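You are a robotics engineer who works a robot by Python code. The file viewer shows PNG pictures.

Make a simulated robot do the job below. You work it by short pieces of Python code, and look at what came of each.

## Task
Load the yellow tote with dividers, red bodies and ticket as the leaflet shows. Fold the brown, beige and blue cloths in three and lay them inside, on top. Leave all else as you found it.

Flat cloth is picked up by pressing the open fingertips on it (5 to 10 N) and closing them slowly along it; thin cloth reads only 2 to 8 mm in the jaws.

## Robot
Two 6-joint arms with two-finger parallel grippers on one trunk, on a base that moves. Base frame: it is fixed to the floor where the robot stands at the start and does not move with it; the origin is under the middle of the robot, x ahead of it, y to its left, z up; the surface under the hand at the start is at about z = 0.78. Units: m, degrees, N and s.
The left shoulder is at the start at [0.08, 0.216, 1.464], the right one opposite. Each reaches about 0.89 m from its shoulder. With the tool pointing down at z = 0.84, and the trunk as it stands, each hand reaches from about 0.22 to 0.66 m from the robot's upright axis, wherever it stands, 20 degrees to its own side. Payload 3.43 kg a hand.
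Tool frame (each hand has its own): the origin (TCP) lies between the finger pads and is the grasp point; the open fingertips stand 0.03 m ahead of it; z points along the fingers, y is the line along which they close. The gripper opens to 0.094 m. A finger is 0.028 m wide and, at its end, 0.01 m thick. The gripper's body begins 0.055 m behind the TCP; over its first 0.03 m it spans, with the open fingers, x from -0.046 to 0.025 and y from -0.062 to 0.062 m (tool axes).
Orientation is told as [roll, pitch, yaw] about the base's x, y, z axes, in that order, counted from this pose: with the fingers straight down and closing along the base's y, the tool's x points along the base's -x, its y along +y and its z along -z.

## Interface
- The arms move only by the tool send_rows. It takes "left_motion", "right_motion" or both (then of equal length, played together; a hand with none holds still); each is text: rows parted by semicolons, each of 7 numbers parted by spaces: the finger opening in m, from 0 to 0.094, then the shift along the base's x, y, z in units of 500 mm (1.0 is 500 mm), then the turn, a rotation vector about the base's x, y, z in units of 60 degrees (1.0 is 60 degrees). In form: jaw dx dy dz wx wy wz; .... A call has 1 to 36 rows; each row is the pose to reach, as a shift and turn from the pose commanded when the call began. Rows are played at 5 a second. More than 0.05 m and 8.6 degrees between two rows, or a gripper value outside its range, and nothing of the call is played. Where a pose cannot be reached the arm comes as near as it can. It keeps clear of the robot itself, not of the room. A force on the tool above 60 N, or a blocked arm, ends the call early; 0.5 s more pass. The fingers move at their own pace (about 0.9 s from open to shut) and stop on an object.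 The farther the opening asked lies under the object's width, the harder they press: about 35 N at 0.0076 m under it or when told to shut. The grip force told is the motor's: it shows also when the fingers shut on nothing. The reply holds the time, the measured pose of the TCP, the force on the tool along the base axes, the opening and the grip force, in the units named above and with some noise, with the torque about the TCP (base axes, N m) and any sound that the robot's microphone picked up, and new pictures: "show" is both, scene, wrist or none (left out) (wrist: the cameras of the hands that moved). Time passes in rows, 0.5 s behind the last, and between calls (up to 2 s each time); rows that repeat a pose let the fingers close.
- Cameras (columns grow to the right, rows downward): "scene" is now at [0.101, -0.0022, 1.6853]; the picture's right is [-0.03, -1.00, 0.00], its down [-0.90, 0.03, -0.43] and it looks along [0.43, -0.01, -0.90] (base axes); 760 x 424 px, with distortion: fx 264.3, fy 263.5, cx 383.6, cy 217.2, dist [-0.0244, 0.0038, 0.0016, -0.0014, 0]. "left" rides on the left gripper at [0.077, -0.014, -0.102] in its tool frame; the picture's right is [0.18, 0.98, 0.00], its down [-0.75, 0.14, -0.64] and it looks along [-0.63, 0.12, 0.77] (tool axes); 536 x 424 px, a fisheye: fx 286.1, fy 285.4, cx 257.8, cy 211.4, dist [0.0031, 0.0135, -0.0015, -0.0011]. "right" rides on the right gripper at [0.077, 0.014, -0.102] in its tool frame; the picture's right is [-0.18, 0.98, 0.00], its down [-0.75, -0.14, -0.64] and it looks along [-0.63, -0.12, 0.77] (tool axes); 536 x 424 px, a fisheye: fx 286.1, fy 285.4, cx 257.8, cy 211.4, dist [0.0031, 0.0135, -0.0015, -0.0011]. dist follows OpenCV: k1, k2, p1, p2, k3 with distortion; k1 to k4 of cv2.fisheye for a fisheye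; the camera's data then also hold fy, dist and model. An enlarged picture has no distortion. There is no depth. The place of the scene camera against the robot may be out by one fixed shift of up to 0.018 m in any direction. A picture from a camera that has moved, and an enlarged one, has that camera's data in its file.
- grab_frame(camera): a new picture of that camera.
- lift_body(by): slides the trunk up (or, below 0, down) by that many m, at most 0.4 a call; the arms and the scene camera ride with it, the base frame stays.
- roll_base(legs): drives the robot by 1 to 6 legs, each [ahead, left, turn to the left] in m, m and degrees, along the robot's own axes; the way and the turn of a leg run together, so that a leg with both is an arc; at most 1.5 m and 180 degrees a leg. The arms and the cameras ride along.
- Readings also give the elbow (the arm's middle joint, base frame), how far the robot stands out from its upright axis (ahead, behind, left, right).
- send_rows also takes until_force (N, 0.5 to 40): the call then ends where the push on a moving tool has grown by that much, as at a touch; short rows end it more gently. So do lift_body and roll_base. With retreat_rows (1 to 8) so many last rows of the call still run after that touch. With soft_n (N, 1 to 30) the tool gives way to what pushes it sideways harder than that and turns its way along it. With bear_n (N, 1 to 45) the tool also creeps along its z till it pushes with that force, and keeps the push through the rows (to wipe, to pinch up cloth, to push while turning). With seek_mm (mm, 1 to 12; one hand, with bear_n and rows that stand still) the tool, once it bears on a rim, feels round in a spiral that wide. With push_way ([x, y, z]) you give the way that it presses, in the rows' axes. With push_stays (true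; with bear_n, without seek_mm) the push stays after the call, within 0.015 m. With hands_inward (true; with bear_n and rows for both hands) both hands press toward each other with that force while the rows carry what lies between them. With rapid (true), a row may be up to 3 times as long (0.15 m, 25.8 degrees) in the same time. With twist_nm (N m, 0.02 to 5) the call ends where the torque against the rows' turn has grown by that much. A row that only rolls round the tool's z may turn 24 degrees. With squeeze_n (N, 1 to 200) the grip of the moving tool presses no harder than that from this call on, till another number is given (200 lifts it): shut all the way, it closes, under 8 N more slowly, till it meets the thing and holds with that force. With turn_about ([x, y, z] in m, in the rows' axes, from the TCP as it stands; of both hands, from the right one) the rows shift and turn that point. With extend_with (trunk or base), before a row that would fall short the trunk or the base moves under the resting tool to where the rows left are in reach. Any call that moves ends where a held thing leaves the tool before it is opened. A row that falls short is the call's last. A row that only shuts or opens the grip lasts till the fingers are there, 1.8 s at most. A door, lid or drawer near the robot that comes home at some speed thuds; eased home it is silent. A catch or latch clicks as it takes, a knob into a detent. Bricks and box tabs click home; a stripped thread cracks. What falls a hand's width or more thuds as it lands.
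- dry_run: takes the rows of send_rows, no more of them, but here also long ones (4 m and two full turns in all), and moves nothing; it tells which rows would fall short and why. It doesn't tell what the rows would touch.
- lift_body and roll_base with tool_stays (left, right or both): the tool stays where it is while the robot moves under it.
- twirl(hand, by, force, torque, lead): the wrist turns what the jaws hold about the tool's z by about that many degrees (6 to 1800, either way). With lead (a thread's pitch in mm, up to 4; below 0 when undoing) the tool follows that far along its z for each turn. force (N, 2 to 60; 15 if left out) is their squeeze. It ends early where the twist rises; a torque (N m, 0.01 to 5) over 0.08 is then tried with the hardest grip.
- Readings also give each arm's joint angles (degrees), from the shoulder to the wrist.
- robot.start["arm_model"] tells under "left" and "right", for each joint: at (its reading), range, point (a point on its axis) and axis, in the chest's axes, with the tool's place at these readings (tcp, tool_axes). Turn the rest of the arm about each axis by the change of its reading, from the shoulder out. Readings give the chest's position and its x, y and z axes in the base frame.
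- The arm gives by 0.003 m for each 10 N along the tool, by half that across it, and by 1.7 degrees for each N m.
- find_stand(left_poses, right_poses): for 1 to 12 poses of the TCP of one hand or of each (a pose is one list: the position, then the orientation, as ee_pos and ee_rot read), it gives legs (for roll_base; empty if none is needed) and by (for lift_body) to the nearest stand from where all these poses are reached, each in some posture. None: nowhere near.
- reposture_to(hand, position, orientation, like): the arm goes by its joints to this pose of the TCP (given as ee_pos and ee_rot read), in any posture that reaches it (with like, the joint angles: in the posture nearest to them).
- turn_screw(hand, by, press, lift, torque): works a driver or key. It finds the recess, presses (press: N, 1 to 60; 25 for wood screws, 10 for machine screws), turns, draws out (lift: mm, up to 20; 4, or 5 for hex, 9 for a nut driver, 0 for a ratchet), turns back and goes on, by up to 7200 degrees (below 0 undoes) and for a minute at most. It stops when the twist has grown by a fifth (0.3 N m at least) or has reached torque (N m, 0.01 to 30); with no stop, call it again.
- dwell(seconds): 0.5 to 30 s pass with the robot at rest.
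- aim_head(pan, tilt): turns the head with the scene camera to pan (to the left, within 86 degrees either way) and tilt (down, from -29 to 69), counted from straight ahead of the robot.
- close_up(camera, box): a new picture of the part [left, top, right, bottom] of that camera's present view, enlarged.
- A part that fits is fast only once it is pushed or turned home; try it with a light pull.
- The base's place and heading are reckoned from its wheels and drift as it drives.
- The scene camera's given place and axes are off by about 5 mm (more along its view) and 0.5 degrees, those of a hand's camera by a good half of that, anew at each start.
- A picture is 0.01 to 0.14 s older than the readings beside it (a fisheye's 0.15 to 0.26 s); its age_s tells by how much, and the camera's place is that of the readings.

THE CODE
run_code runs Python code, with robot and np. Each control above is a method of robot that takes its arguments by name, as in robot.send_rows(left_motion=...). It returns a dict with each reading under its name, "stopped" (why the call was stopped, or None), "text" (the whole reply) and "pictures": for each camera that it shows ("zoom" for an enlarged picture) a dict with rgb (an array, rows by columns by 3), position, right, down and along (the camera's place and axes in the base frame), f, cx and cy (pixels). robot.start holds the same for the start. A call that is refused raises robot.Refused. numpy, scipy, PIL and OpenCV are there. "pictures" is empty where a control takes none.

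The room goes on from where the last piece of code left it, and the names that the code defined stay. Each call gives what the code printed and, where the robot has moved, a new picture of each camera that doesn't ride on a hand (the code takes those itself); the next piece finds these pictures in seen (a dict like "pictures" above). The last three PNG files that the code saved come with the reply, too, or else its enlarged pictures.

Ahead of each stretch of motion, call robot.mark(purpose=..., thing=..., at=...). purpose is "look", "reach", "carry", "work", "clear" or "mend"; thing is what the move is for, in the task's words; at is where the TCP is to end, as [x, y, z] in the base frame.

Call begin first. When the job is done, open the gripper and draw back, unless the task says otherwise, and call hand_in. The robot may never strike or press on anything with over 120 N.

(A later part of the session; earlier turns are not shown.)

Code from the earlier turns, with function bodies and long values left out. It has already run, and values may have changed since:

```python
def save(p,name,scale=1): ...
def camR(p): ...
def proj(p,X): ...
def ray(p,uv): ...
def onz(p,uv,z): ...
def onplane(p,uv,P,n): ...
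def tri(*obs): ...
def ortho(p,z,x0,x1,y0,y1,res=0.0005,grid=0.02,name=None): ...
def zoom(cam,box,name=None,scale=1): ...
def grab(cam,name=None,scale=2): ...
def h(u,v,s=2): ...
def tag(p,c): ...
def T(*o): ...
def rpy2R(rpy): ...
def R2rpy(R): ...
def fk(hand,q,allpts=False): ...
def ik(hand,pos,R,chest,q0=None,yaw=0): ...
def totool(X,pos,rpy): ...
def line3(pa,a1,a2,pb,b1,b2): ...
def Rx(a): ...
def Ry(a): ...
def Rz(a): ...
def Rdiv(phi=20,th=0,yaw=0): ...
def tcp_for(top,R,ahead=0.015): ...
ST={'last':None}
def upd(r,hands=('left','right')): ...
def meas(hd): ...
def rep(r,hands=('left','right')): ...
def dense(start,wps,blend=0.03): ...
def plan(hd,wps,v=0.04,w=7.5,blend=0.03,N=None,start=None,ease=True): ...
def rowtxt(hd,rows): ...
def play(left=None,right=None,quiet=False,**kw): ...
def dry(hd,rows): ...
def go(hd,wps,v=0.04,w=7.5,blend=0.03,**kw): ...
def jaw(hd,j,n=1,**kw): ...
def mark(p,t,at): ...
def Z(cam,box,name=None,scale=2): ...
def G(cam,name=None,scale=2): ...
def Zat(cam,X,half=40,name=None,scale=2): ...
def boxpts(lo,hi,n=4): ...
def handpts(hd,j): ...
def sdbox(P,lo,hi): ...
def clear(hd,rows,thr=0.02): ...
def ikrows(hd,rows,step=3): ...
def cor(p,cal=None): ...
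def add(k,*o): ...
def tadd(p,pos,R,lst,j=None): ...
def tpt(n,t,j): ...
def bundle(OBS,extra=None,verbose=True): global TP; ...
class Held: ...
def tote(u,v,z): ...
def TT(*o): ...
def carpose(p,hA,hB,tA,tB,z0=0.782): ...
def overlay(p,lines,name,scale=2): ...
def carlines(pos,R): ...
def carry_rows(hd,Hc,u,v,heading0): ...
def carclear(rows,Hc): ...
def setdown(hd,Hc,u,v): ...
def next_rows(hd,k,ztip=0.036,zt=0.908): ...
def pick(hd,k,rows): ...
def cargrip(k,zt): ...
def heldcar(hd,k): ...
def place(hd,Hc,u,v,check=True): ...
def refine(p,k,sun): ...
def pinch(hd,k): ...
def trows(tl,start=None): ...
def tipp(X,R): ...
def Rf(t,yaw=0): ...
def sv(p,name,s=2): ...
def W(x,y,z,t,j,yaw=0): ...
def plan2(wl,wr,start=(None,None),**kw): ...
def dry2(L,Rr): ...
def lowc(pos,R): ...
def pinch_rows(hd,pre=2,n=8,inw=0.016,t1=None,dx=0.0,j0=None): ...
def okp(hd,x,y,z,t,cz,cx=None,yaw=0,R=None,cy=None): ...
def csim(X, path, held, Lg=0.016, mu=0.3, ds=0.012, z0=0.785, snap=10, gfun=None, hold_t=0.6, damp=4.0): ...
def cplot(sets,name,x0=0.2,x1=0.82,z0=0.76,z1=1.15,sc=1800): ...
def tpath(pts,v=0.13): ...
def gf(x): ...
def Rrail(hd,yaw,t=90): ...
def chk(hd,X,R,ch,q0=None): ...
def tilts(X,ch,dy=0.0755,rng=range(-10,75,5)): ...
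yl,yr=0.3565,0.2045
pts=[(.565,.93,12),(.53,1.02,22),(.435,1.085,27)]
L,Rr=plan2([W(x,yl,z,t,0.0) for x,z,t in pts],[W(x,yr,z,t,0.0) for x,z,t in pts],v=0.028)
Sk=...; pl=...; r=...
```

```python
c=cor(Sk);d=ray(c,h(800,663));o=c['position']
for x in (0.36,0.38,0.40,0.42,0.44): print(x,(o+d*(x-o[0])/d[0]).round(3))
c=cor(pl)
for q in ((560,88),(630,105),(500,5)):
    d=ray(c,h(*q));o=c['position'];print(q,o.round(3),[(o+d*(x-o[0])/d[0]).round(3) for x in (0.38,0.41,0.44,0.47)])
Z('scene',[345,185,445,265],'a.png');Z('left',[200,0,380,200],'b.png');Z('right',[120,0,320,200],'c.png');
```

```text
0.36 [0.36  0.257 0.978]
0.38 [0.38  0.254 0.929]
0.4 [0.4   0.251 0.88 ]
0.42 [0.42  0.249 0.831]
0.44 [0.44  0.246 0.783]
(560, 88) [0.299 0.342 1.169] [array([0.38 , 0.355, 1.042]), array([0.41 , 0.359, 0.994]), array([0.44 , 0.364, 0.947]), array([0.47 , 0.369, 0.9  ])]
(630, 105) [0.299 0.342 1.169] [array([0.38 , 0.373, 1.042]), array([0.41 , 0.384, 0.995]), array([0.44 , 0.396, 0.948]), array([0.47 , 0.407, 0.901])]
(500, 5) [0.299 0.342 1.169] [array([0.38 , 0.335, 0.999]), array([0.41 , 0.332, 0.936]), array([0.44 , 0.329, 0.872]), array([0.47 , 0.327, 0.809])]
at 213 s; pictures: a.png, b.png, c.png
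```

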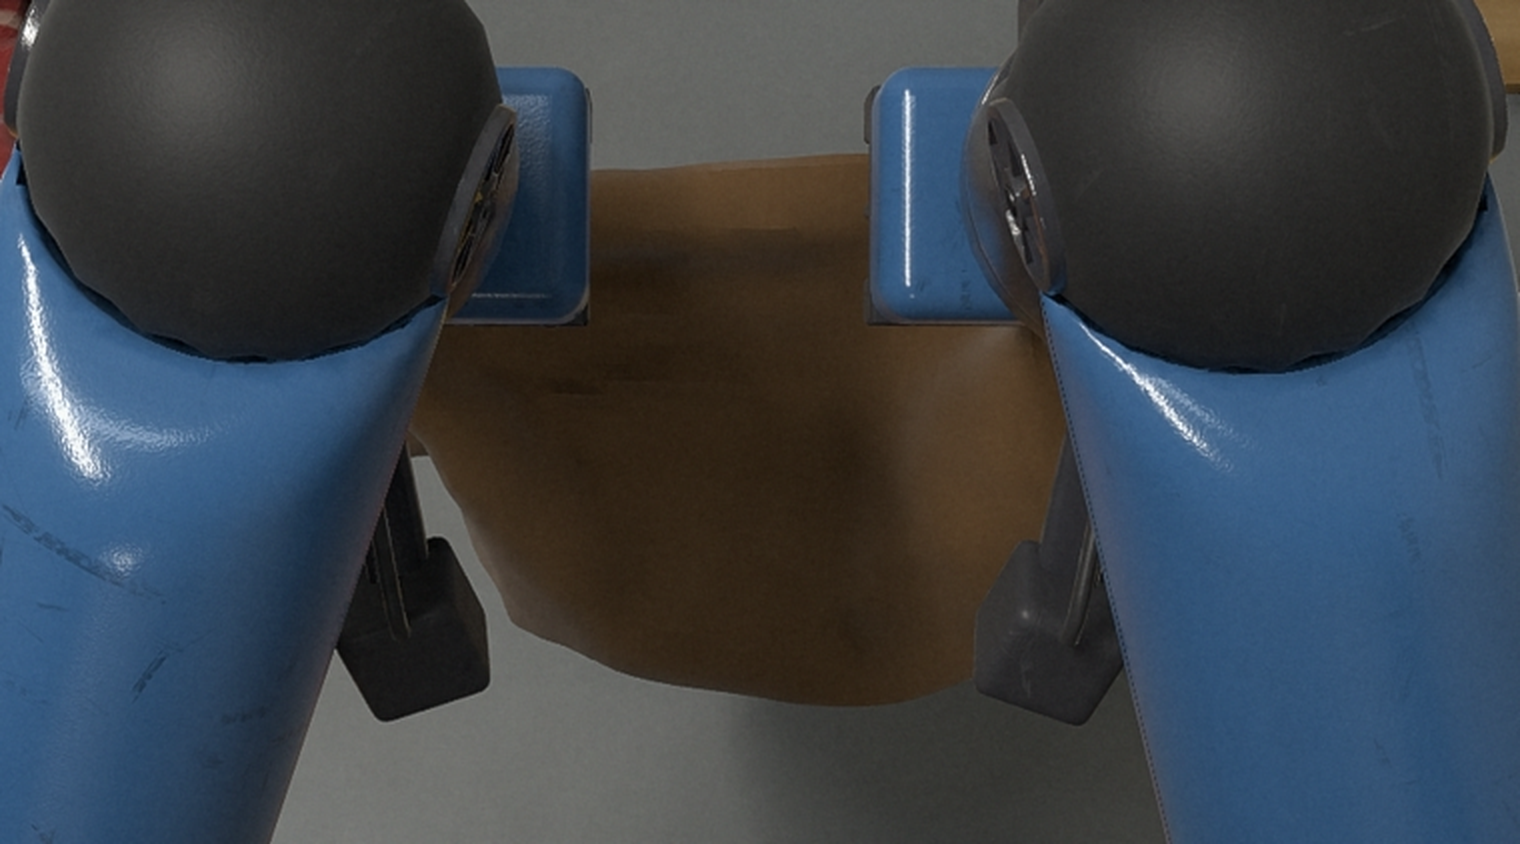

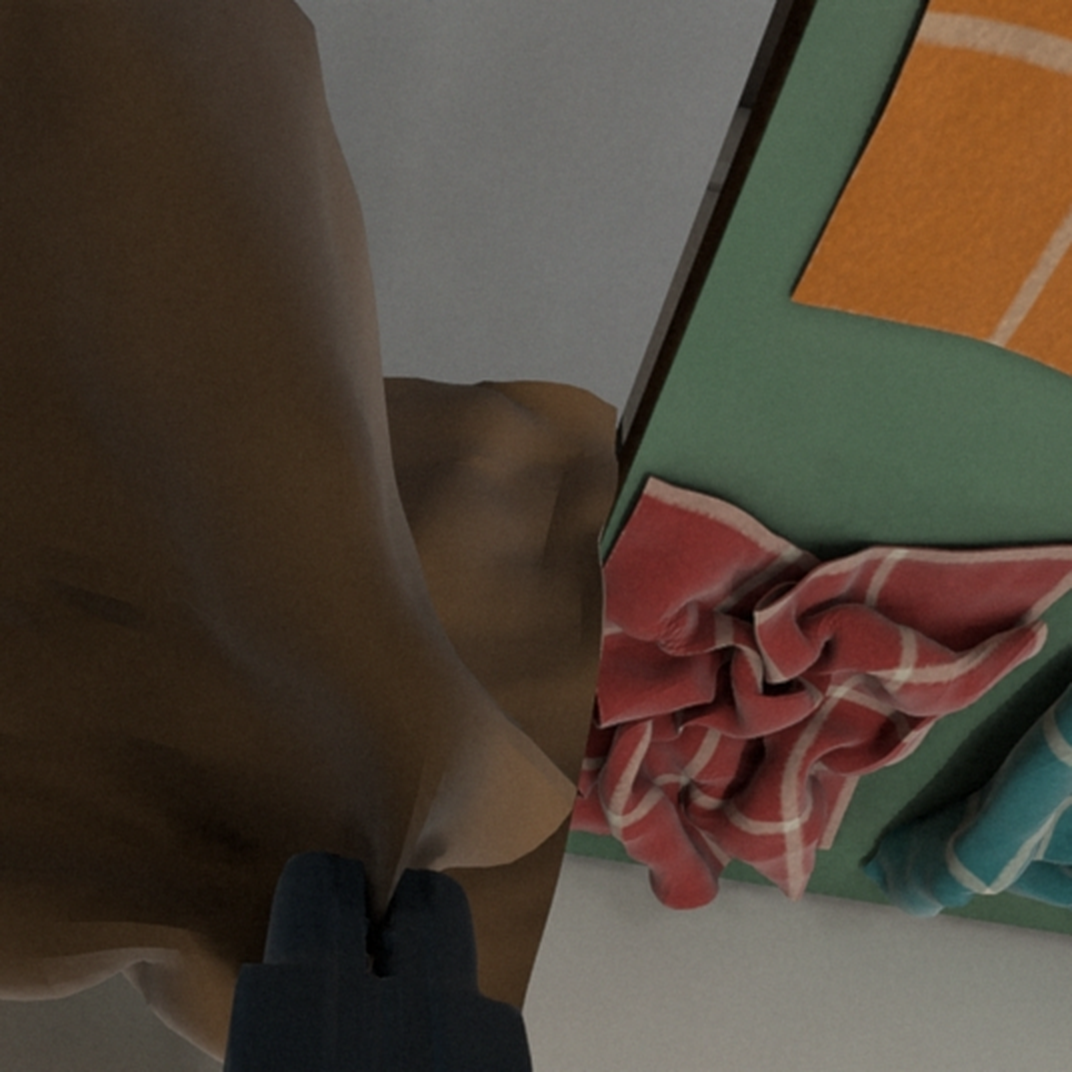

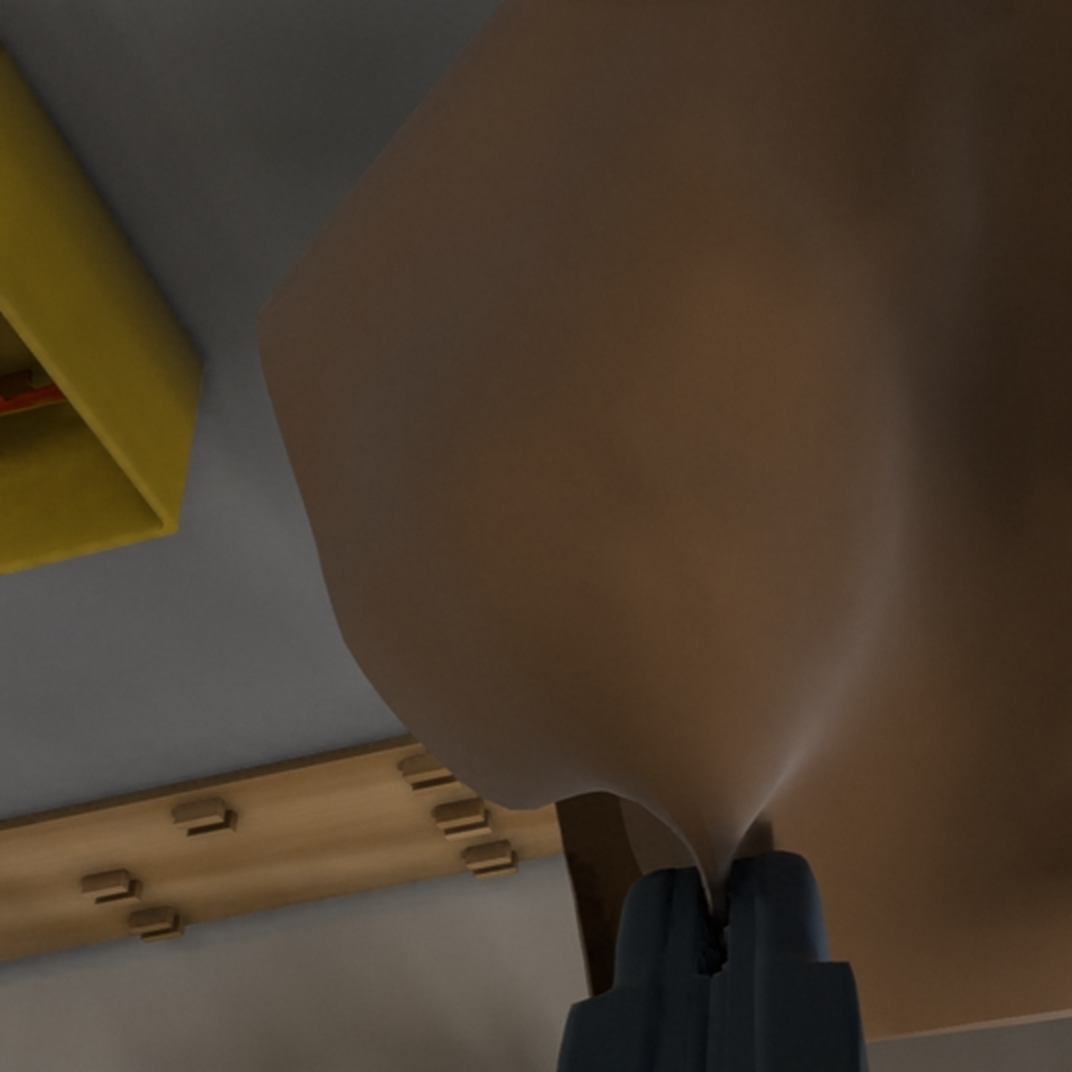

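```python
HB7=Z('left',[0,160,240,350],'a.png');HB8=Z('right',[280,170,430,280],'b.png');HB9=Z('scene',[330,60,540,170],'c.png')
mark('carry','brown cloth',[0.42,0.1635,1.11])
r=robot.roll_base(legs=[[-0.002,-0.193,-0.5]]);upd(r);rep(r)
Sk=Z('scene',[330,150,530,330],'c.png');pr=G('right','r.png');pl=G('left','l.png')
```

```text
t 214.9 stopped: None | base [-0.041, 0.0917, -0.2] chest z 1.4399
  left [0.4187, 0.1479, 1.1123] [0.1, -26.8, -0.7] F [3.6, -1.2, 0.7] T [0.24, 0.54, 0.01] w 0.0023 34.7 q [-28.1, 7.2, 0.0, 130.5, -13.0, -113.0, 20.0]
  right [0.4177, -0.0047, 1.1119] [0.8, -27.3, -0.6] F [-2.5, -0.8, -3.3] T [0.04, -0.57, -0.08] w 0.0025 35.2 q [-23.6, 5.3, 0.0, 132.9, -11.1, -112.3, 17.1]
  > stops so far: 1
at 216 s; pictures: scene, c.png, r.png, l.png
```

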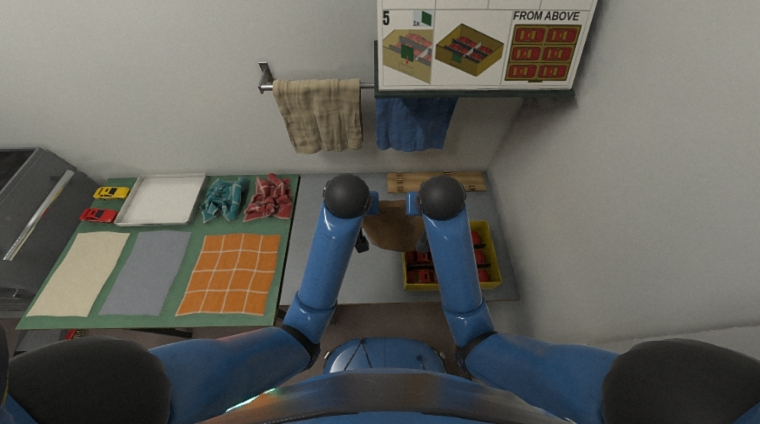

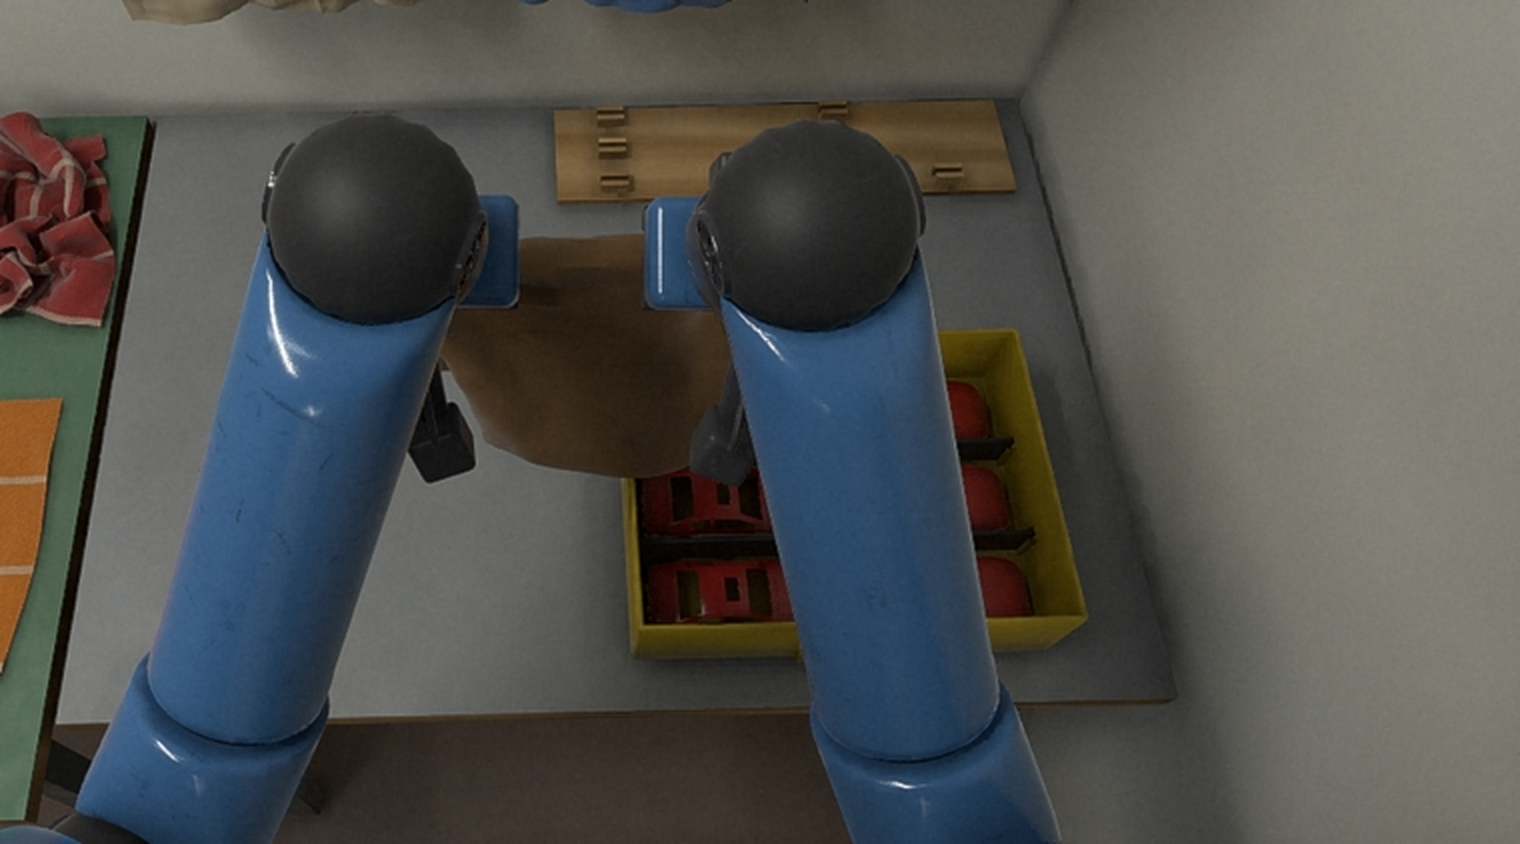

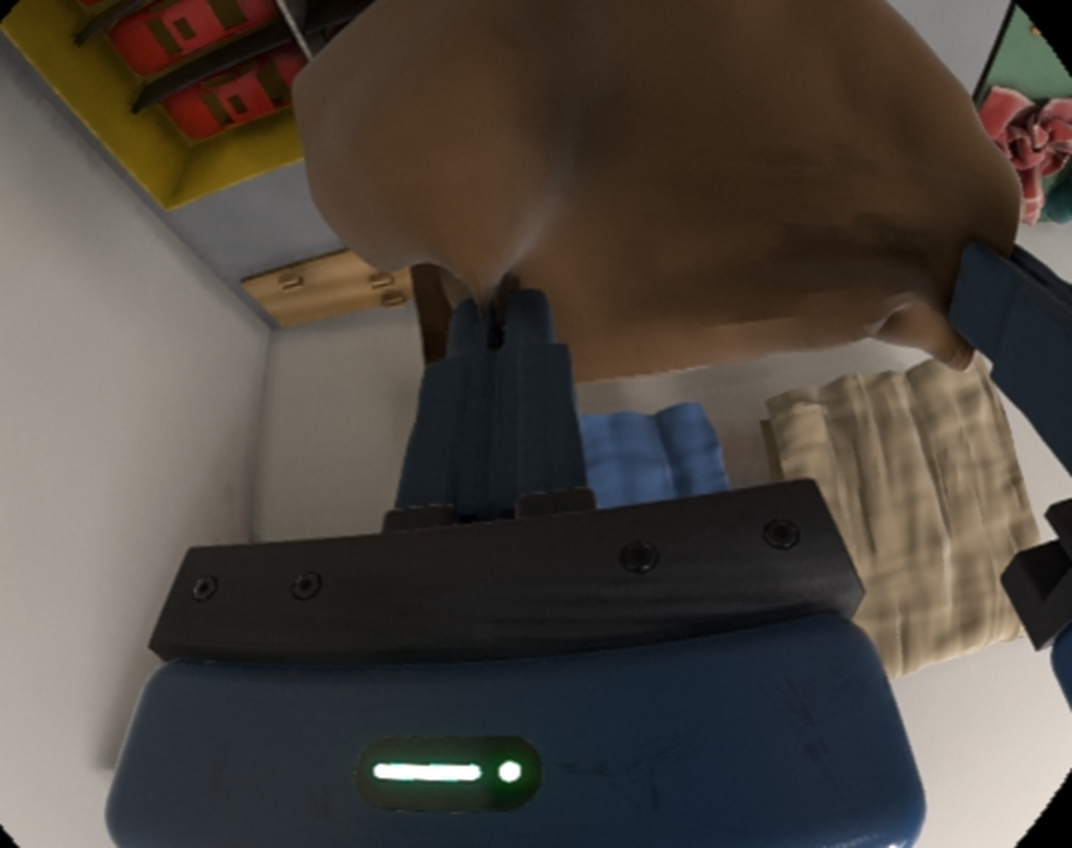

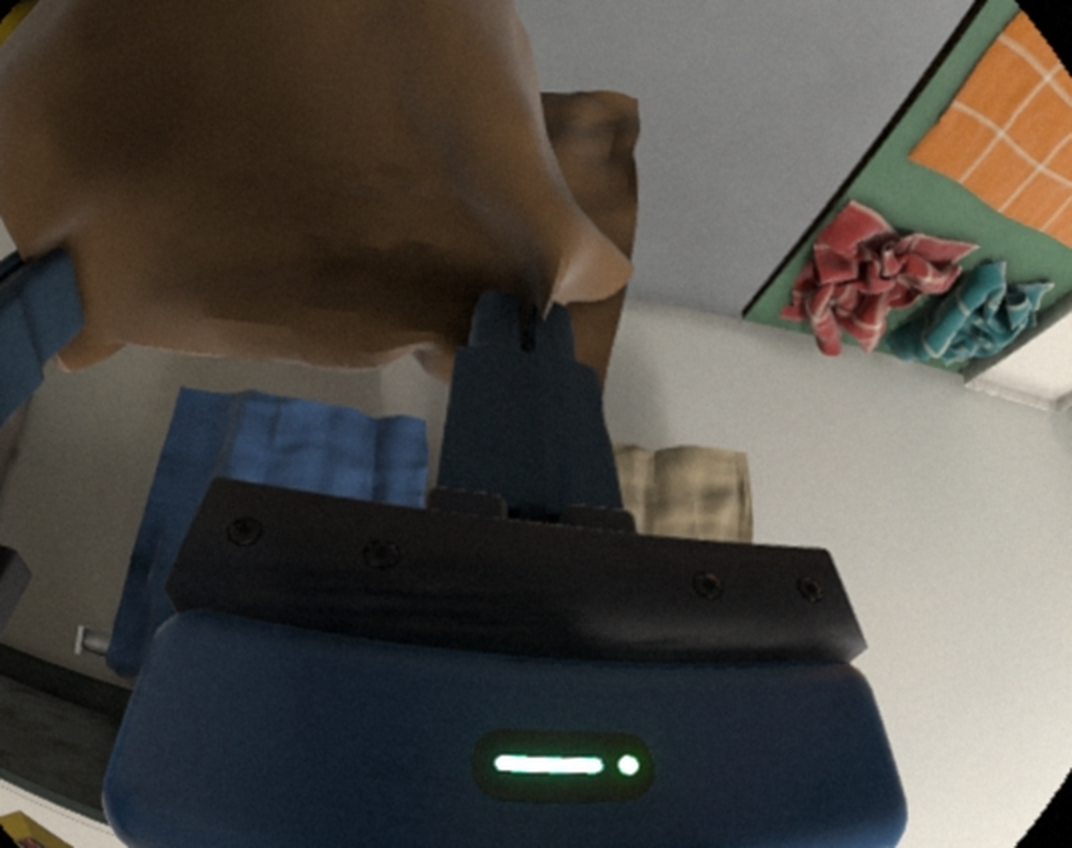

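```python
HC1=Z('right',[360,165,536,350],'a.png');HC2=Z('scene',[250,60,480,170],'b.png')
c=cor(Sk);P=[onz(c,h(*q),0.859) for q in [(632,627),(1087,616),(1016,329)]];print(np.round(P,4))
TCn=(P[0]+P[2])/2;print('TC',TCn,np.degrees(np.arctan2(P[1][0]-P[0][0],P[0][1]-P[1][1])))
yc=TCn[1]-0.002;dx=TCn[0]-0.408
def both(pts,yc,hw,j=0.0,yaw=0):
    s=np.tan(np.radians(yaw))
    return [W(x-s*hw,yc+hw,z,t,j) for x,z,t in pts],[W(x+s*hw,yc-hw,z,t,j) for x,z,t in pts]
wl,wr=both([(.33+dx,1.068,25),(.302+dx,1.035,22)],yc,0.0765,yaw=1)
wl[0][0][1]+=0.015;wr[0][0][1]+=0.015
wl=[W(0.39,yc+0.0765+0.09,1.085,28,0.0)]+wl;wr=[W(0.39,yc-0.0765+0.09,1.085,28,0.0)]+wr
L,Rr=plan2(wl,wr,v=0.026);print(len(L));dry2(L,Rr)
wl2,wr2=both([(.312+dx,1.008,20),(.385+dx,.935,12),(.445+dx,.872,3),(.452+dx,.845,0)],yc,0.0765,yaw=1)
L2,R2_=plan2(wl2,wr2,start=(L[-1],Rr[-1]),v=0.02);dry2(L+L2,Rr+R2_)
for hd,rows in (('left',L+L2),('right',Rr+R2_)):
    q=ST['last'][hd+'_joint angles'];ch=np.array(ST['last']['chest position']);E=[]
    for p,R,j in rows[::3]:
        q,e=ik(hd,p,R,ch,q);E.append((fk(hd,q,True)[2][3]+ch).round(2).tolist())
    print(hd,E)
```

```text
[[ 0.2989  0.0344  0.859 ]
 [ 0.3055 -0.2651  0.859 ]
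 [ 0.5217 -0.2601  0.859 ]]
TC [ 0.4103 -0.1129  0.859 ] 1.2576303334304026
11
left hand would fall short: row 8, 9, 10, 11 (row 8: joint 5 at its end (1 is at the shoulder); short by 0.013 m and 1.0 degrees; no clear posture reaches the last pose from here; it does with the base 0.0 m ahead and -0.1 to the left; with extend_with the robot looks for a place from which the rows are in reach)
right hand would fall short: row 7, 8, 9, 10, 11 (row 7: joint 3 at its end (1 is at the shoulder); short by 0.019 m and 1.0 degrees; the last pose is in reach with the trunk moved by 0.05 m; with extend_with the robot looks for a place from which the rows are in reach)
left hand would fall short: row 8, 9, 10, 11, 12, 13, 14 (row 8: joint 5 at its end (1 is at the shoulder); short by 0.013 m and 1.0 degrees; no clear posture reaches the last pose from here; it does with the base 0.1 m ahead and 0.0 to the left; it does with the tool turned by [-30.0, 0.0, 0.0] degrees about the base axes; with extend_with the robot looks for a place from which the rows are in reach)
right hand would fall short: row 7, 8, 9, 10, 11 (row 7: joint 3 at its end (1 is at the shoulder); short by 0.019 m and 1.0 degrees; another posture of the arm reaches the last pose; with extend_with the robot looks for a place from which the rows are in reach)
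left [[0.11, 0.26, 1.09], [0.11, 0.24, 1.09], [0.1, 0.22, 1.09], [0.09, 0.21, 1.09], [0.09, 0.21, 1.09], [0.11, 0.21, 1.1], [0.14, 0.19, 1.11], [0.18, 0.18, 1.13], [0.21, 0.16, 1.15]]
right [[0.1, -0.11, 1.08], [0.05, -0.13, 1.08], [0.01, -0.13, 1.08], [-0.03, -0.11, 1.08], [-0.03, -0.11, 1.08], [0.01, -0.12, 1.08], [0.05, -0.13, 1.08], [0.11, -0.14, 1.08], [0.14, -0.14, 1.09]]
at 218 s; pictures: scene, a.png, b.png
```

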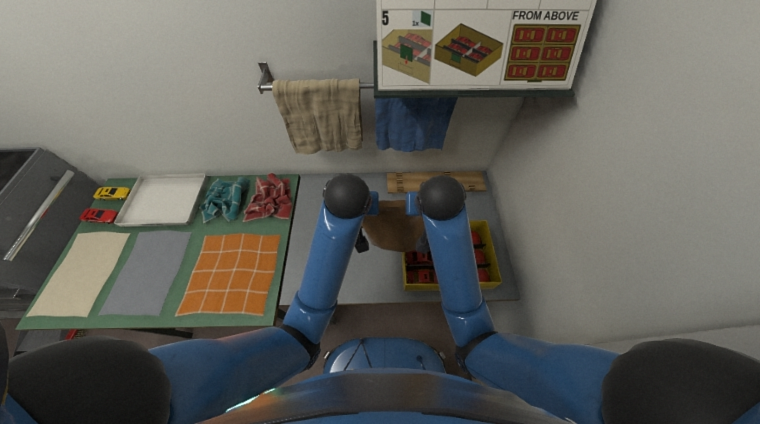

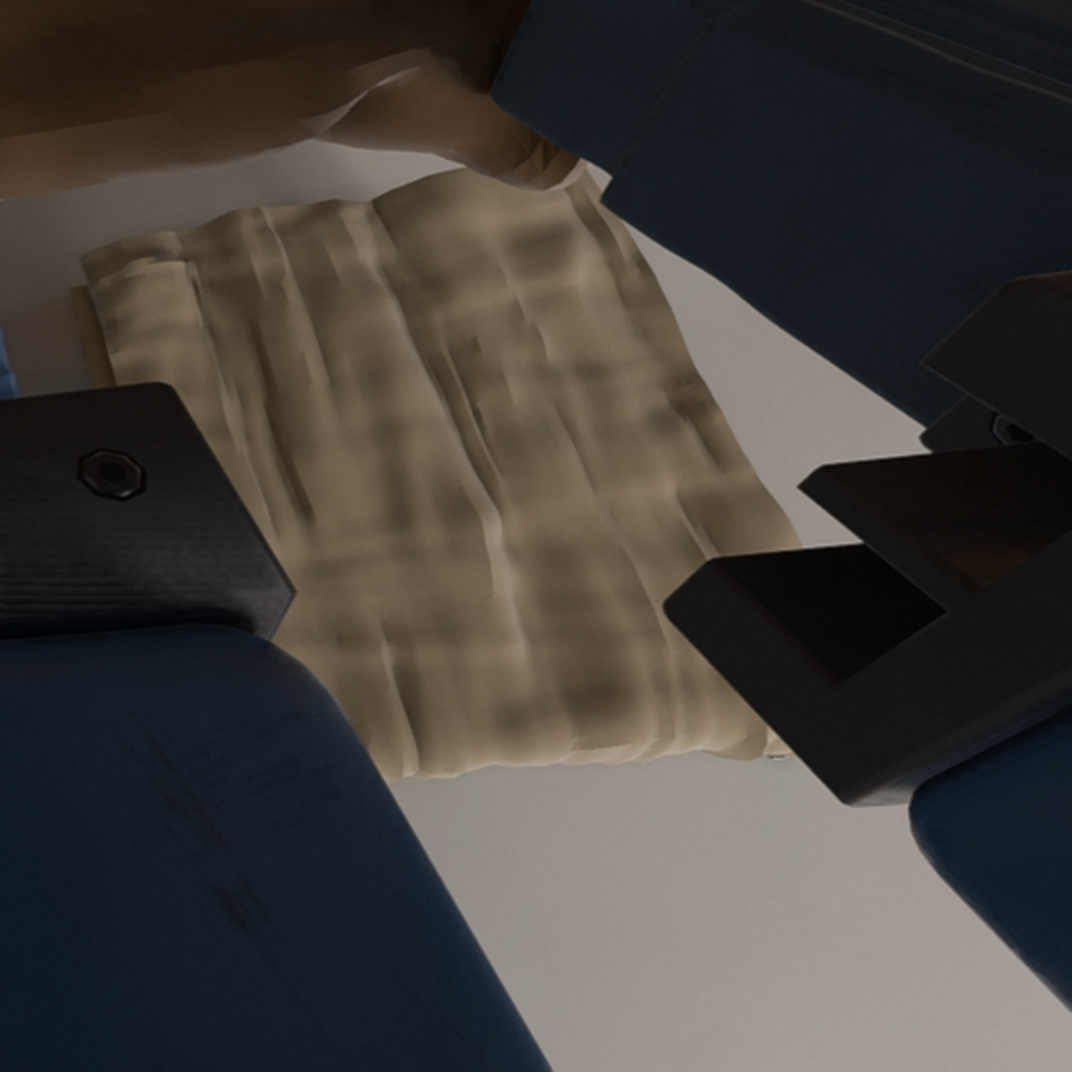

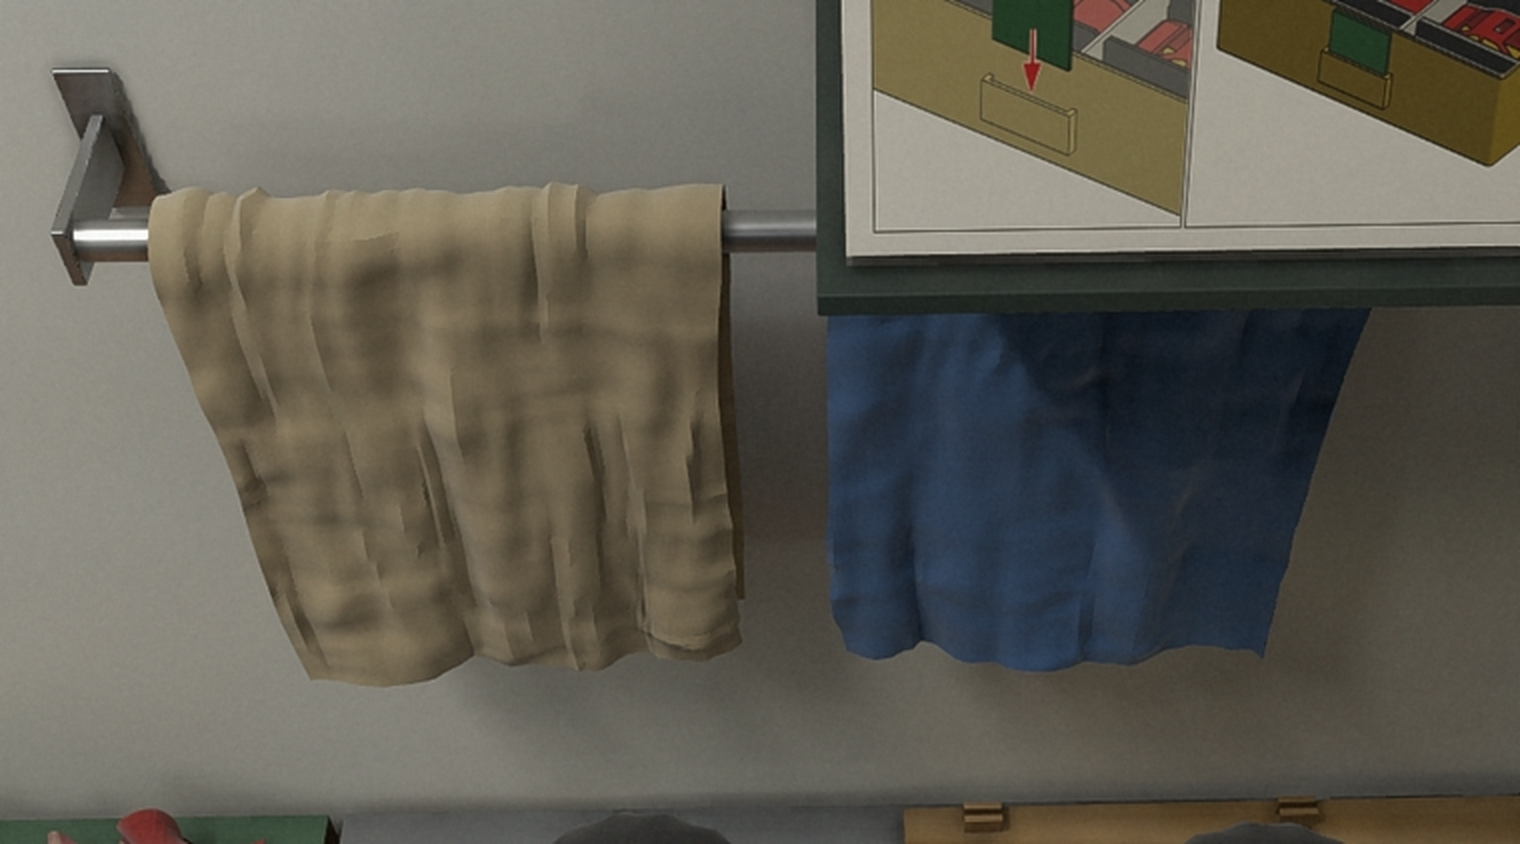

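```python
wl,wr=both([(.372,1.072,29),(.333,1.04,26),(.314,1.016,22)],yc,0.0765,yaw=1)
wl[0][0][1]+=0.008;wr[0][0][1]+=0.008
wl=[W(0.405,yc+0.0765+0.09,1.083,30,0.0)]+wl;wr=[W(0.405,yc-0.0765+0.09,1.083,30,0.0)]+wr
L,Rr=plan2(wl,wr,v=[0.028,0.024,0.018,0.014]);print(len(L))
r=robot.dry_run(left_motion=rowtxt('left',L),right_motion=rowtxt('right',Rr));print(r['text'])
if r['text'].startswith('every'):
    mark('carry','brown cloth',L[-1][0])
    r=play(left=L,right=Rr)
    pl=G('left','l.png');pr=G('right','r.png');Sk=Z('scene',[380,190,530,330],'c.png');
```

```text
14
left hand would fall short: row 9, 10, 11, 12, 13, 14 (row 9: the arm would meet the robot's body; short by 0.012 m and 1.0 degrees; no clear posture reaches the last pose from here; it does with the base 0.0 m ahead and -0.1 to the left; with extend_with the robot looks for a place from which the rows are in reach)
at 218 s; pictures: scene
```

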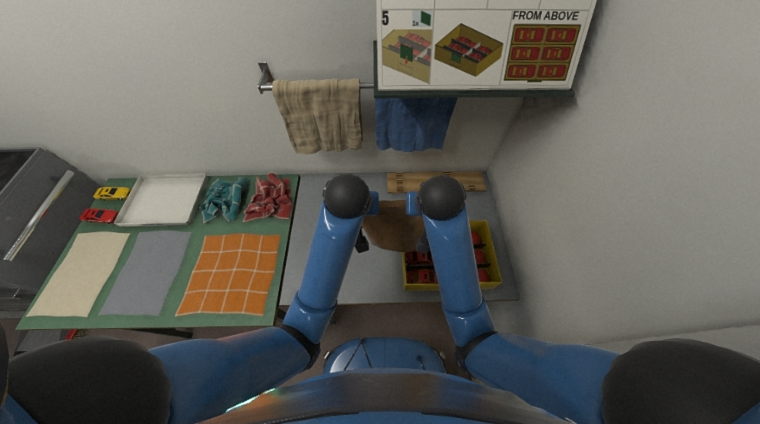

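```python
def WR(hd,x,y,z,t,j,roll=0,yaw=0):
    s=-1 if hd=='left' else 1
    R=Rz(s*yaw)@Rx(s*roll)@Rf(t); return (tipp([x,y,z],R),R,j)
def both2(pts,yc,hw,j=0.0,skew=1.0):
    s=np.tan(np.radians(skew))
    return [WR('left',p[0]-s*hw,yc+hw,p[1],p[2],j,*p[3:]) for p in pts],[WR('right',p[0]+s*hw,yc-hw,p[1],p[2],j,*p[3:]) for p in pts]
for ro in (10,15,20):
    wl,wr=both2([(.372,1.072,26,ro*0.8),(.333,1.04,22,ro),(.312,1.016,18,ro)],yc,0.0765)
    wl[0][0][1]+=0.008;wr[0][0][1]+=0.008
    wl=[WR('left',0.405,yc+0.0765+0.09,1.083,28,0.0,ro*0.4)]+wl;wr=[WR('right',0.405,yc-0.0765+0.09,1.083,28,0.0,ro*0.4)]+wr
    L,Rr=plan2(wl,wr,v=[0.028,0.024,0.018,0.014]);print(ro,len(L))
    r=robot.dry_run(left_motion=rowtxt('left',L),right_motion=rowtxt('right',Rr));print(r['text'])
    if r['text'].startswith('every'): break
```

```text
10 14
every row is in reach
at 218 s; pictures: scene
```

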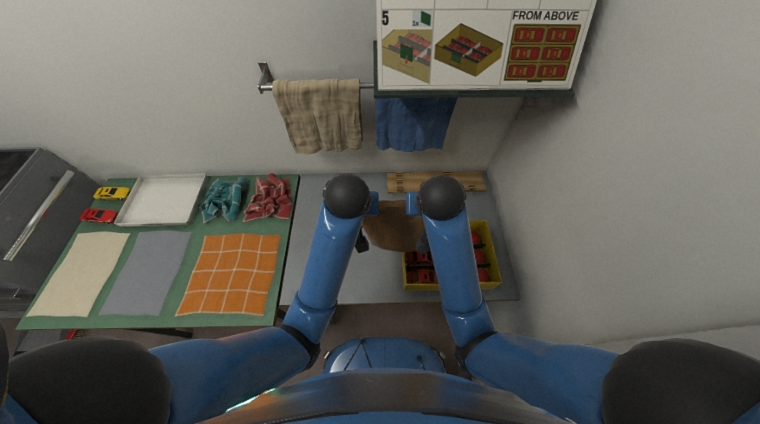

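```python
hw=0.075;ro=10
wl,wr=both2([(.372,1.072,26,ro*0.8),(.333,1.04,22,ro),(.312,1.016,18,ro)],yc,hw)
wl[0][0][1]+=0.008;wr[0][0][1]+=0.008
wl=[WR('left',0.405,yc+hw+0.09,1.083,28,0.0,ro*0.4)]+wl;wr=[WR('right',0.405,yc-hw+0.09,1.083,28,0.0,ro*0.4)]+wr
L,Rr=plan2(wl,wr,v=[0.028,0.024,0.018,0.014])
mark('carry','brown cloth',L[-1][0])
r=play(left=L,right=Rr)
pl=G('left','l.png');pr=G('right','r.png');Sk=Z('scene',[380,190,530,330],'c.png');
```

```text
t 220.9 stopped: None | base [-0.041, 0.0919, -0.2] chest z 1.4399
  left [0.3009, -0.0304, 1.0436] [-10.7, -17.6, 3.3] F [1.9, -1.8, 0.0] T [0.39, 0.28, 0.01] w 0.0022 35.4 q [-56.9, 6.9, 0.0, 117.9, -10.1, -106.4, 54.4]
  right [0.3042, -0.1896, 1.0446] [10.2, -17.6, -3.4] F [1.3, -1.8, -1.1] T [0.22, 0.11, 0.08] w 0.0025 34.5 q [25.9, -14.3, 0.0, 140.4, 17.6, -112.7, -15.6]
  > left joints allow a turn about the tool's z of: [220.0, -110.0]
  > right joints allow a turn about the tool's z of: [180.0, -150.0]
  > stops so far: 1
at 222 s; pictures: scene, l.png, r.png, c.png
```

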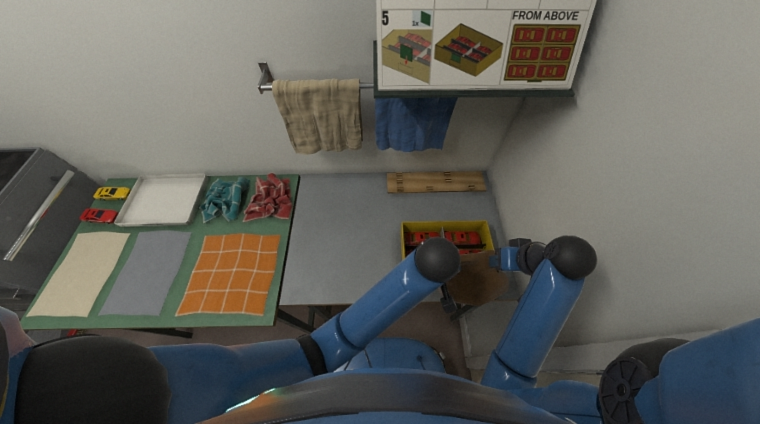

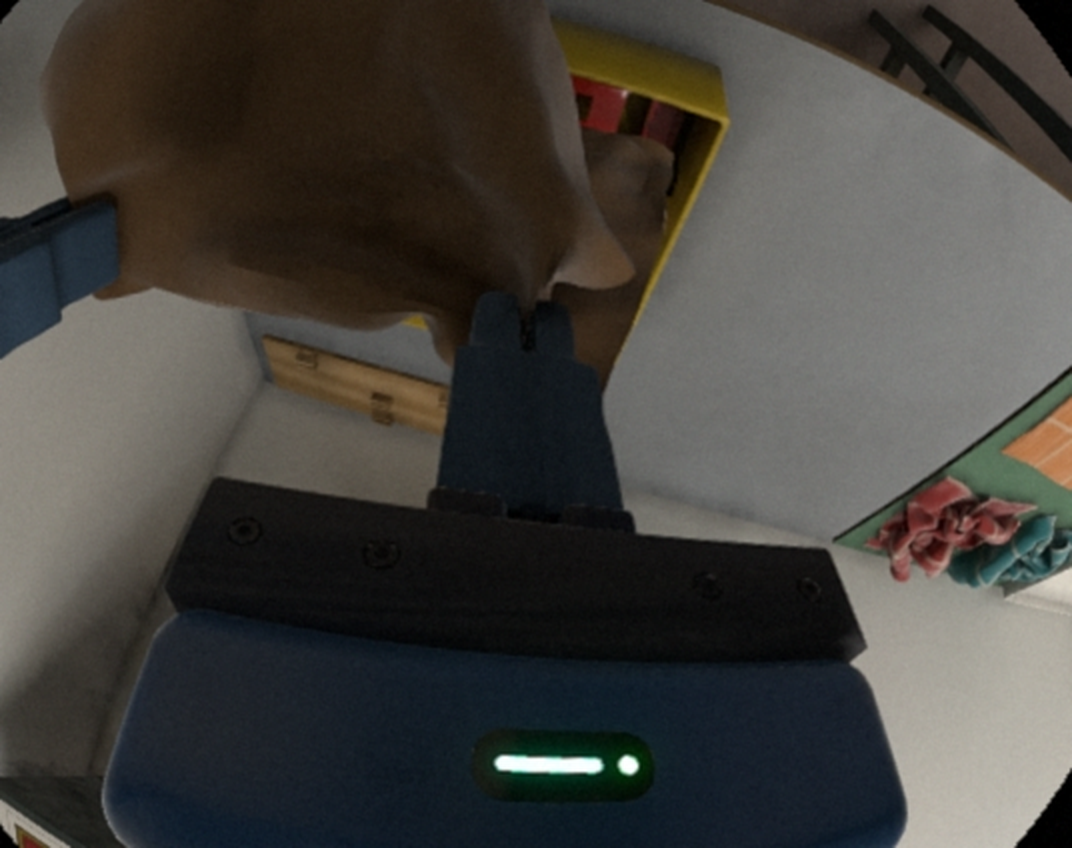

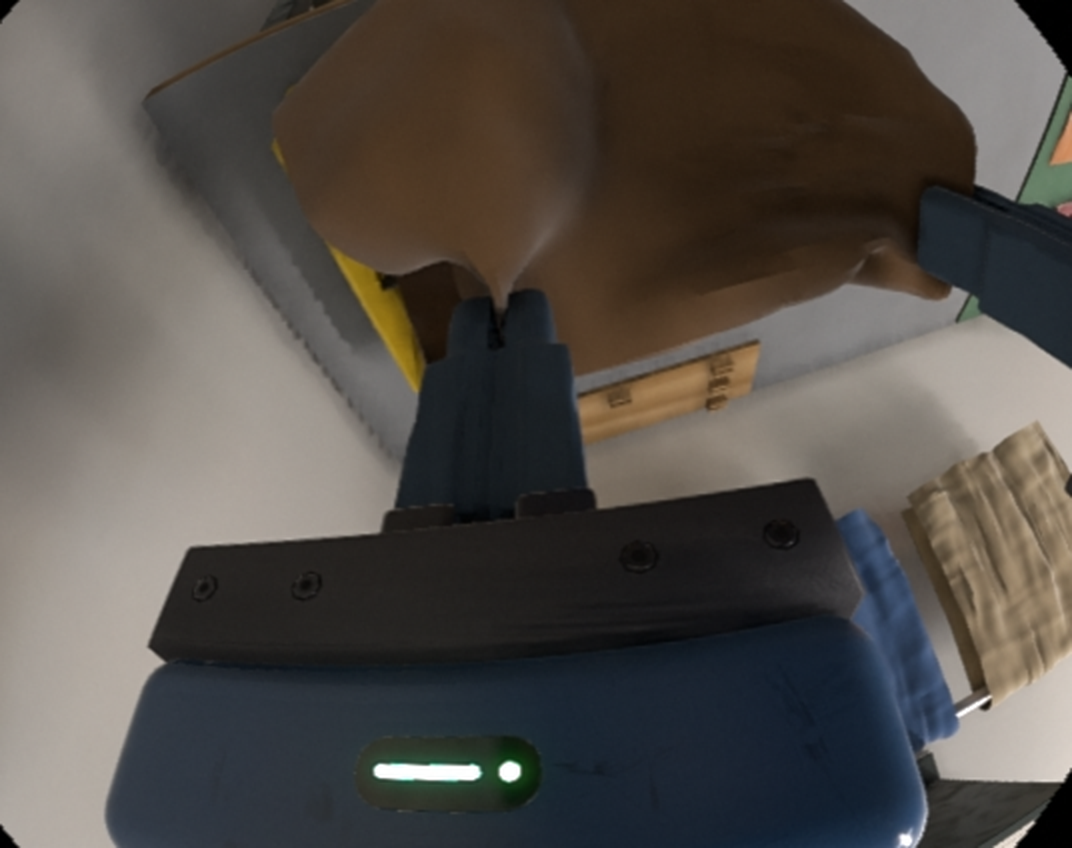

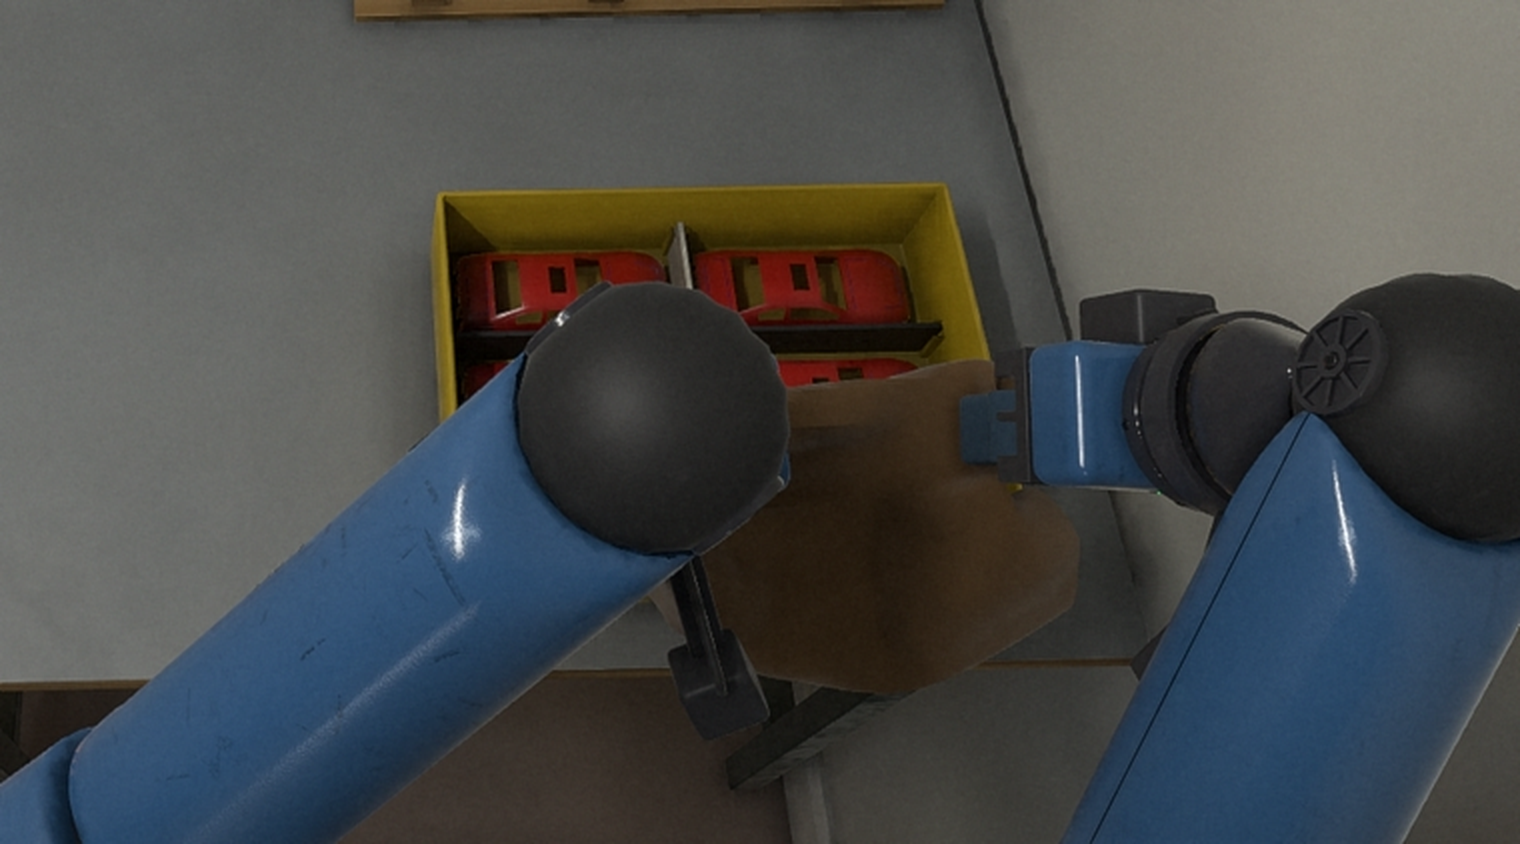

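```python
print([onz(cor(pl),h(*q),0.826).round(3) for q in [(672,152),(630,136),(585,130)]], onz(cor(pl),h(726,122),0.859).round(3))
c=cor(pr);
for q in ((398,278),(428,362)):
    d=ray(c,h(*q));o=c['position'];print(q,[(o+d*(x-o[0])/d[0]).round(3) for x in (0.335,0.35,0.365)])
HD1=Z('right',[410,195,536,385],'a.png')
wl,wr=both2([(.322,1.003,17,10),(.392,.935,10,10),(.447,.876,3,10),(.453,.848,0,10)],yc+0.002,hw)
L,Rr=plan2(wl,wr,v=0.02);dry2(L,Rr)
```

```text
[array([0.335, 0.013, 0.826]), array([ 0.334, -0.012,  0.826]), array([ 0.339, -0.036,  0.826])] [0.293 0.026 0.859]
(398, 278) [array([ 0.335, -0.219,  0.952]), array([ 0.35 , -0.223,  0.934]), array([ 0.365, -0.227,  0.916])]
(428, 362) [array([ 0.335, -0.213,  0.998]), array([ 0.35 , -0.216,  0.985]), array([ 0.365, -0.219,  0.972])]
every row is in reach
at 223 s; pictures: scene, a.png
```

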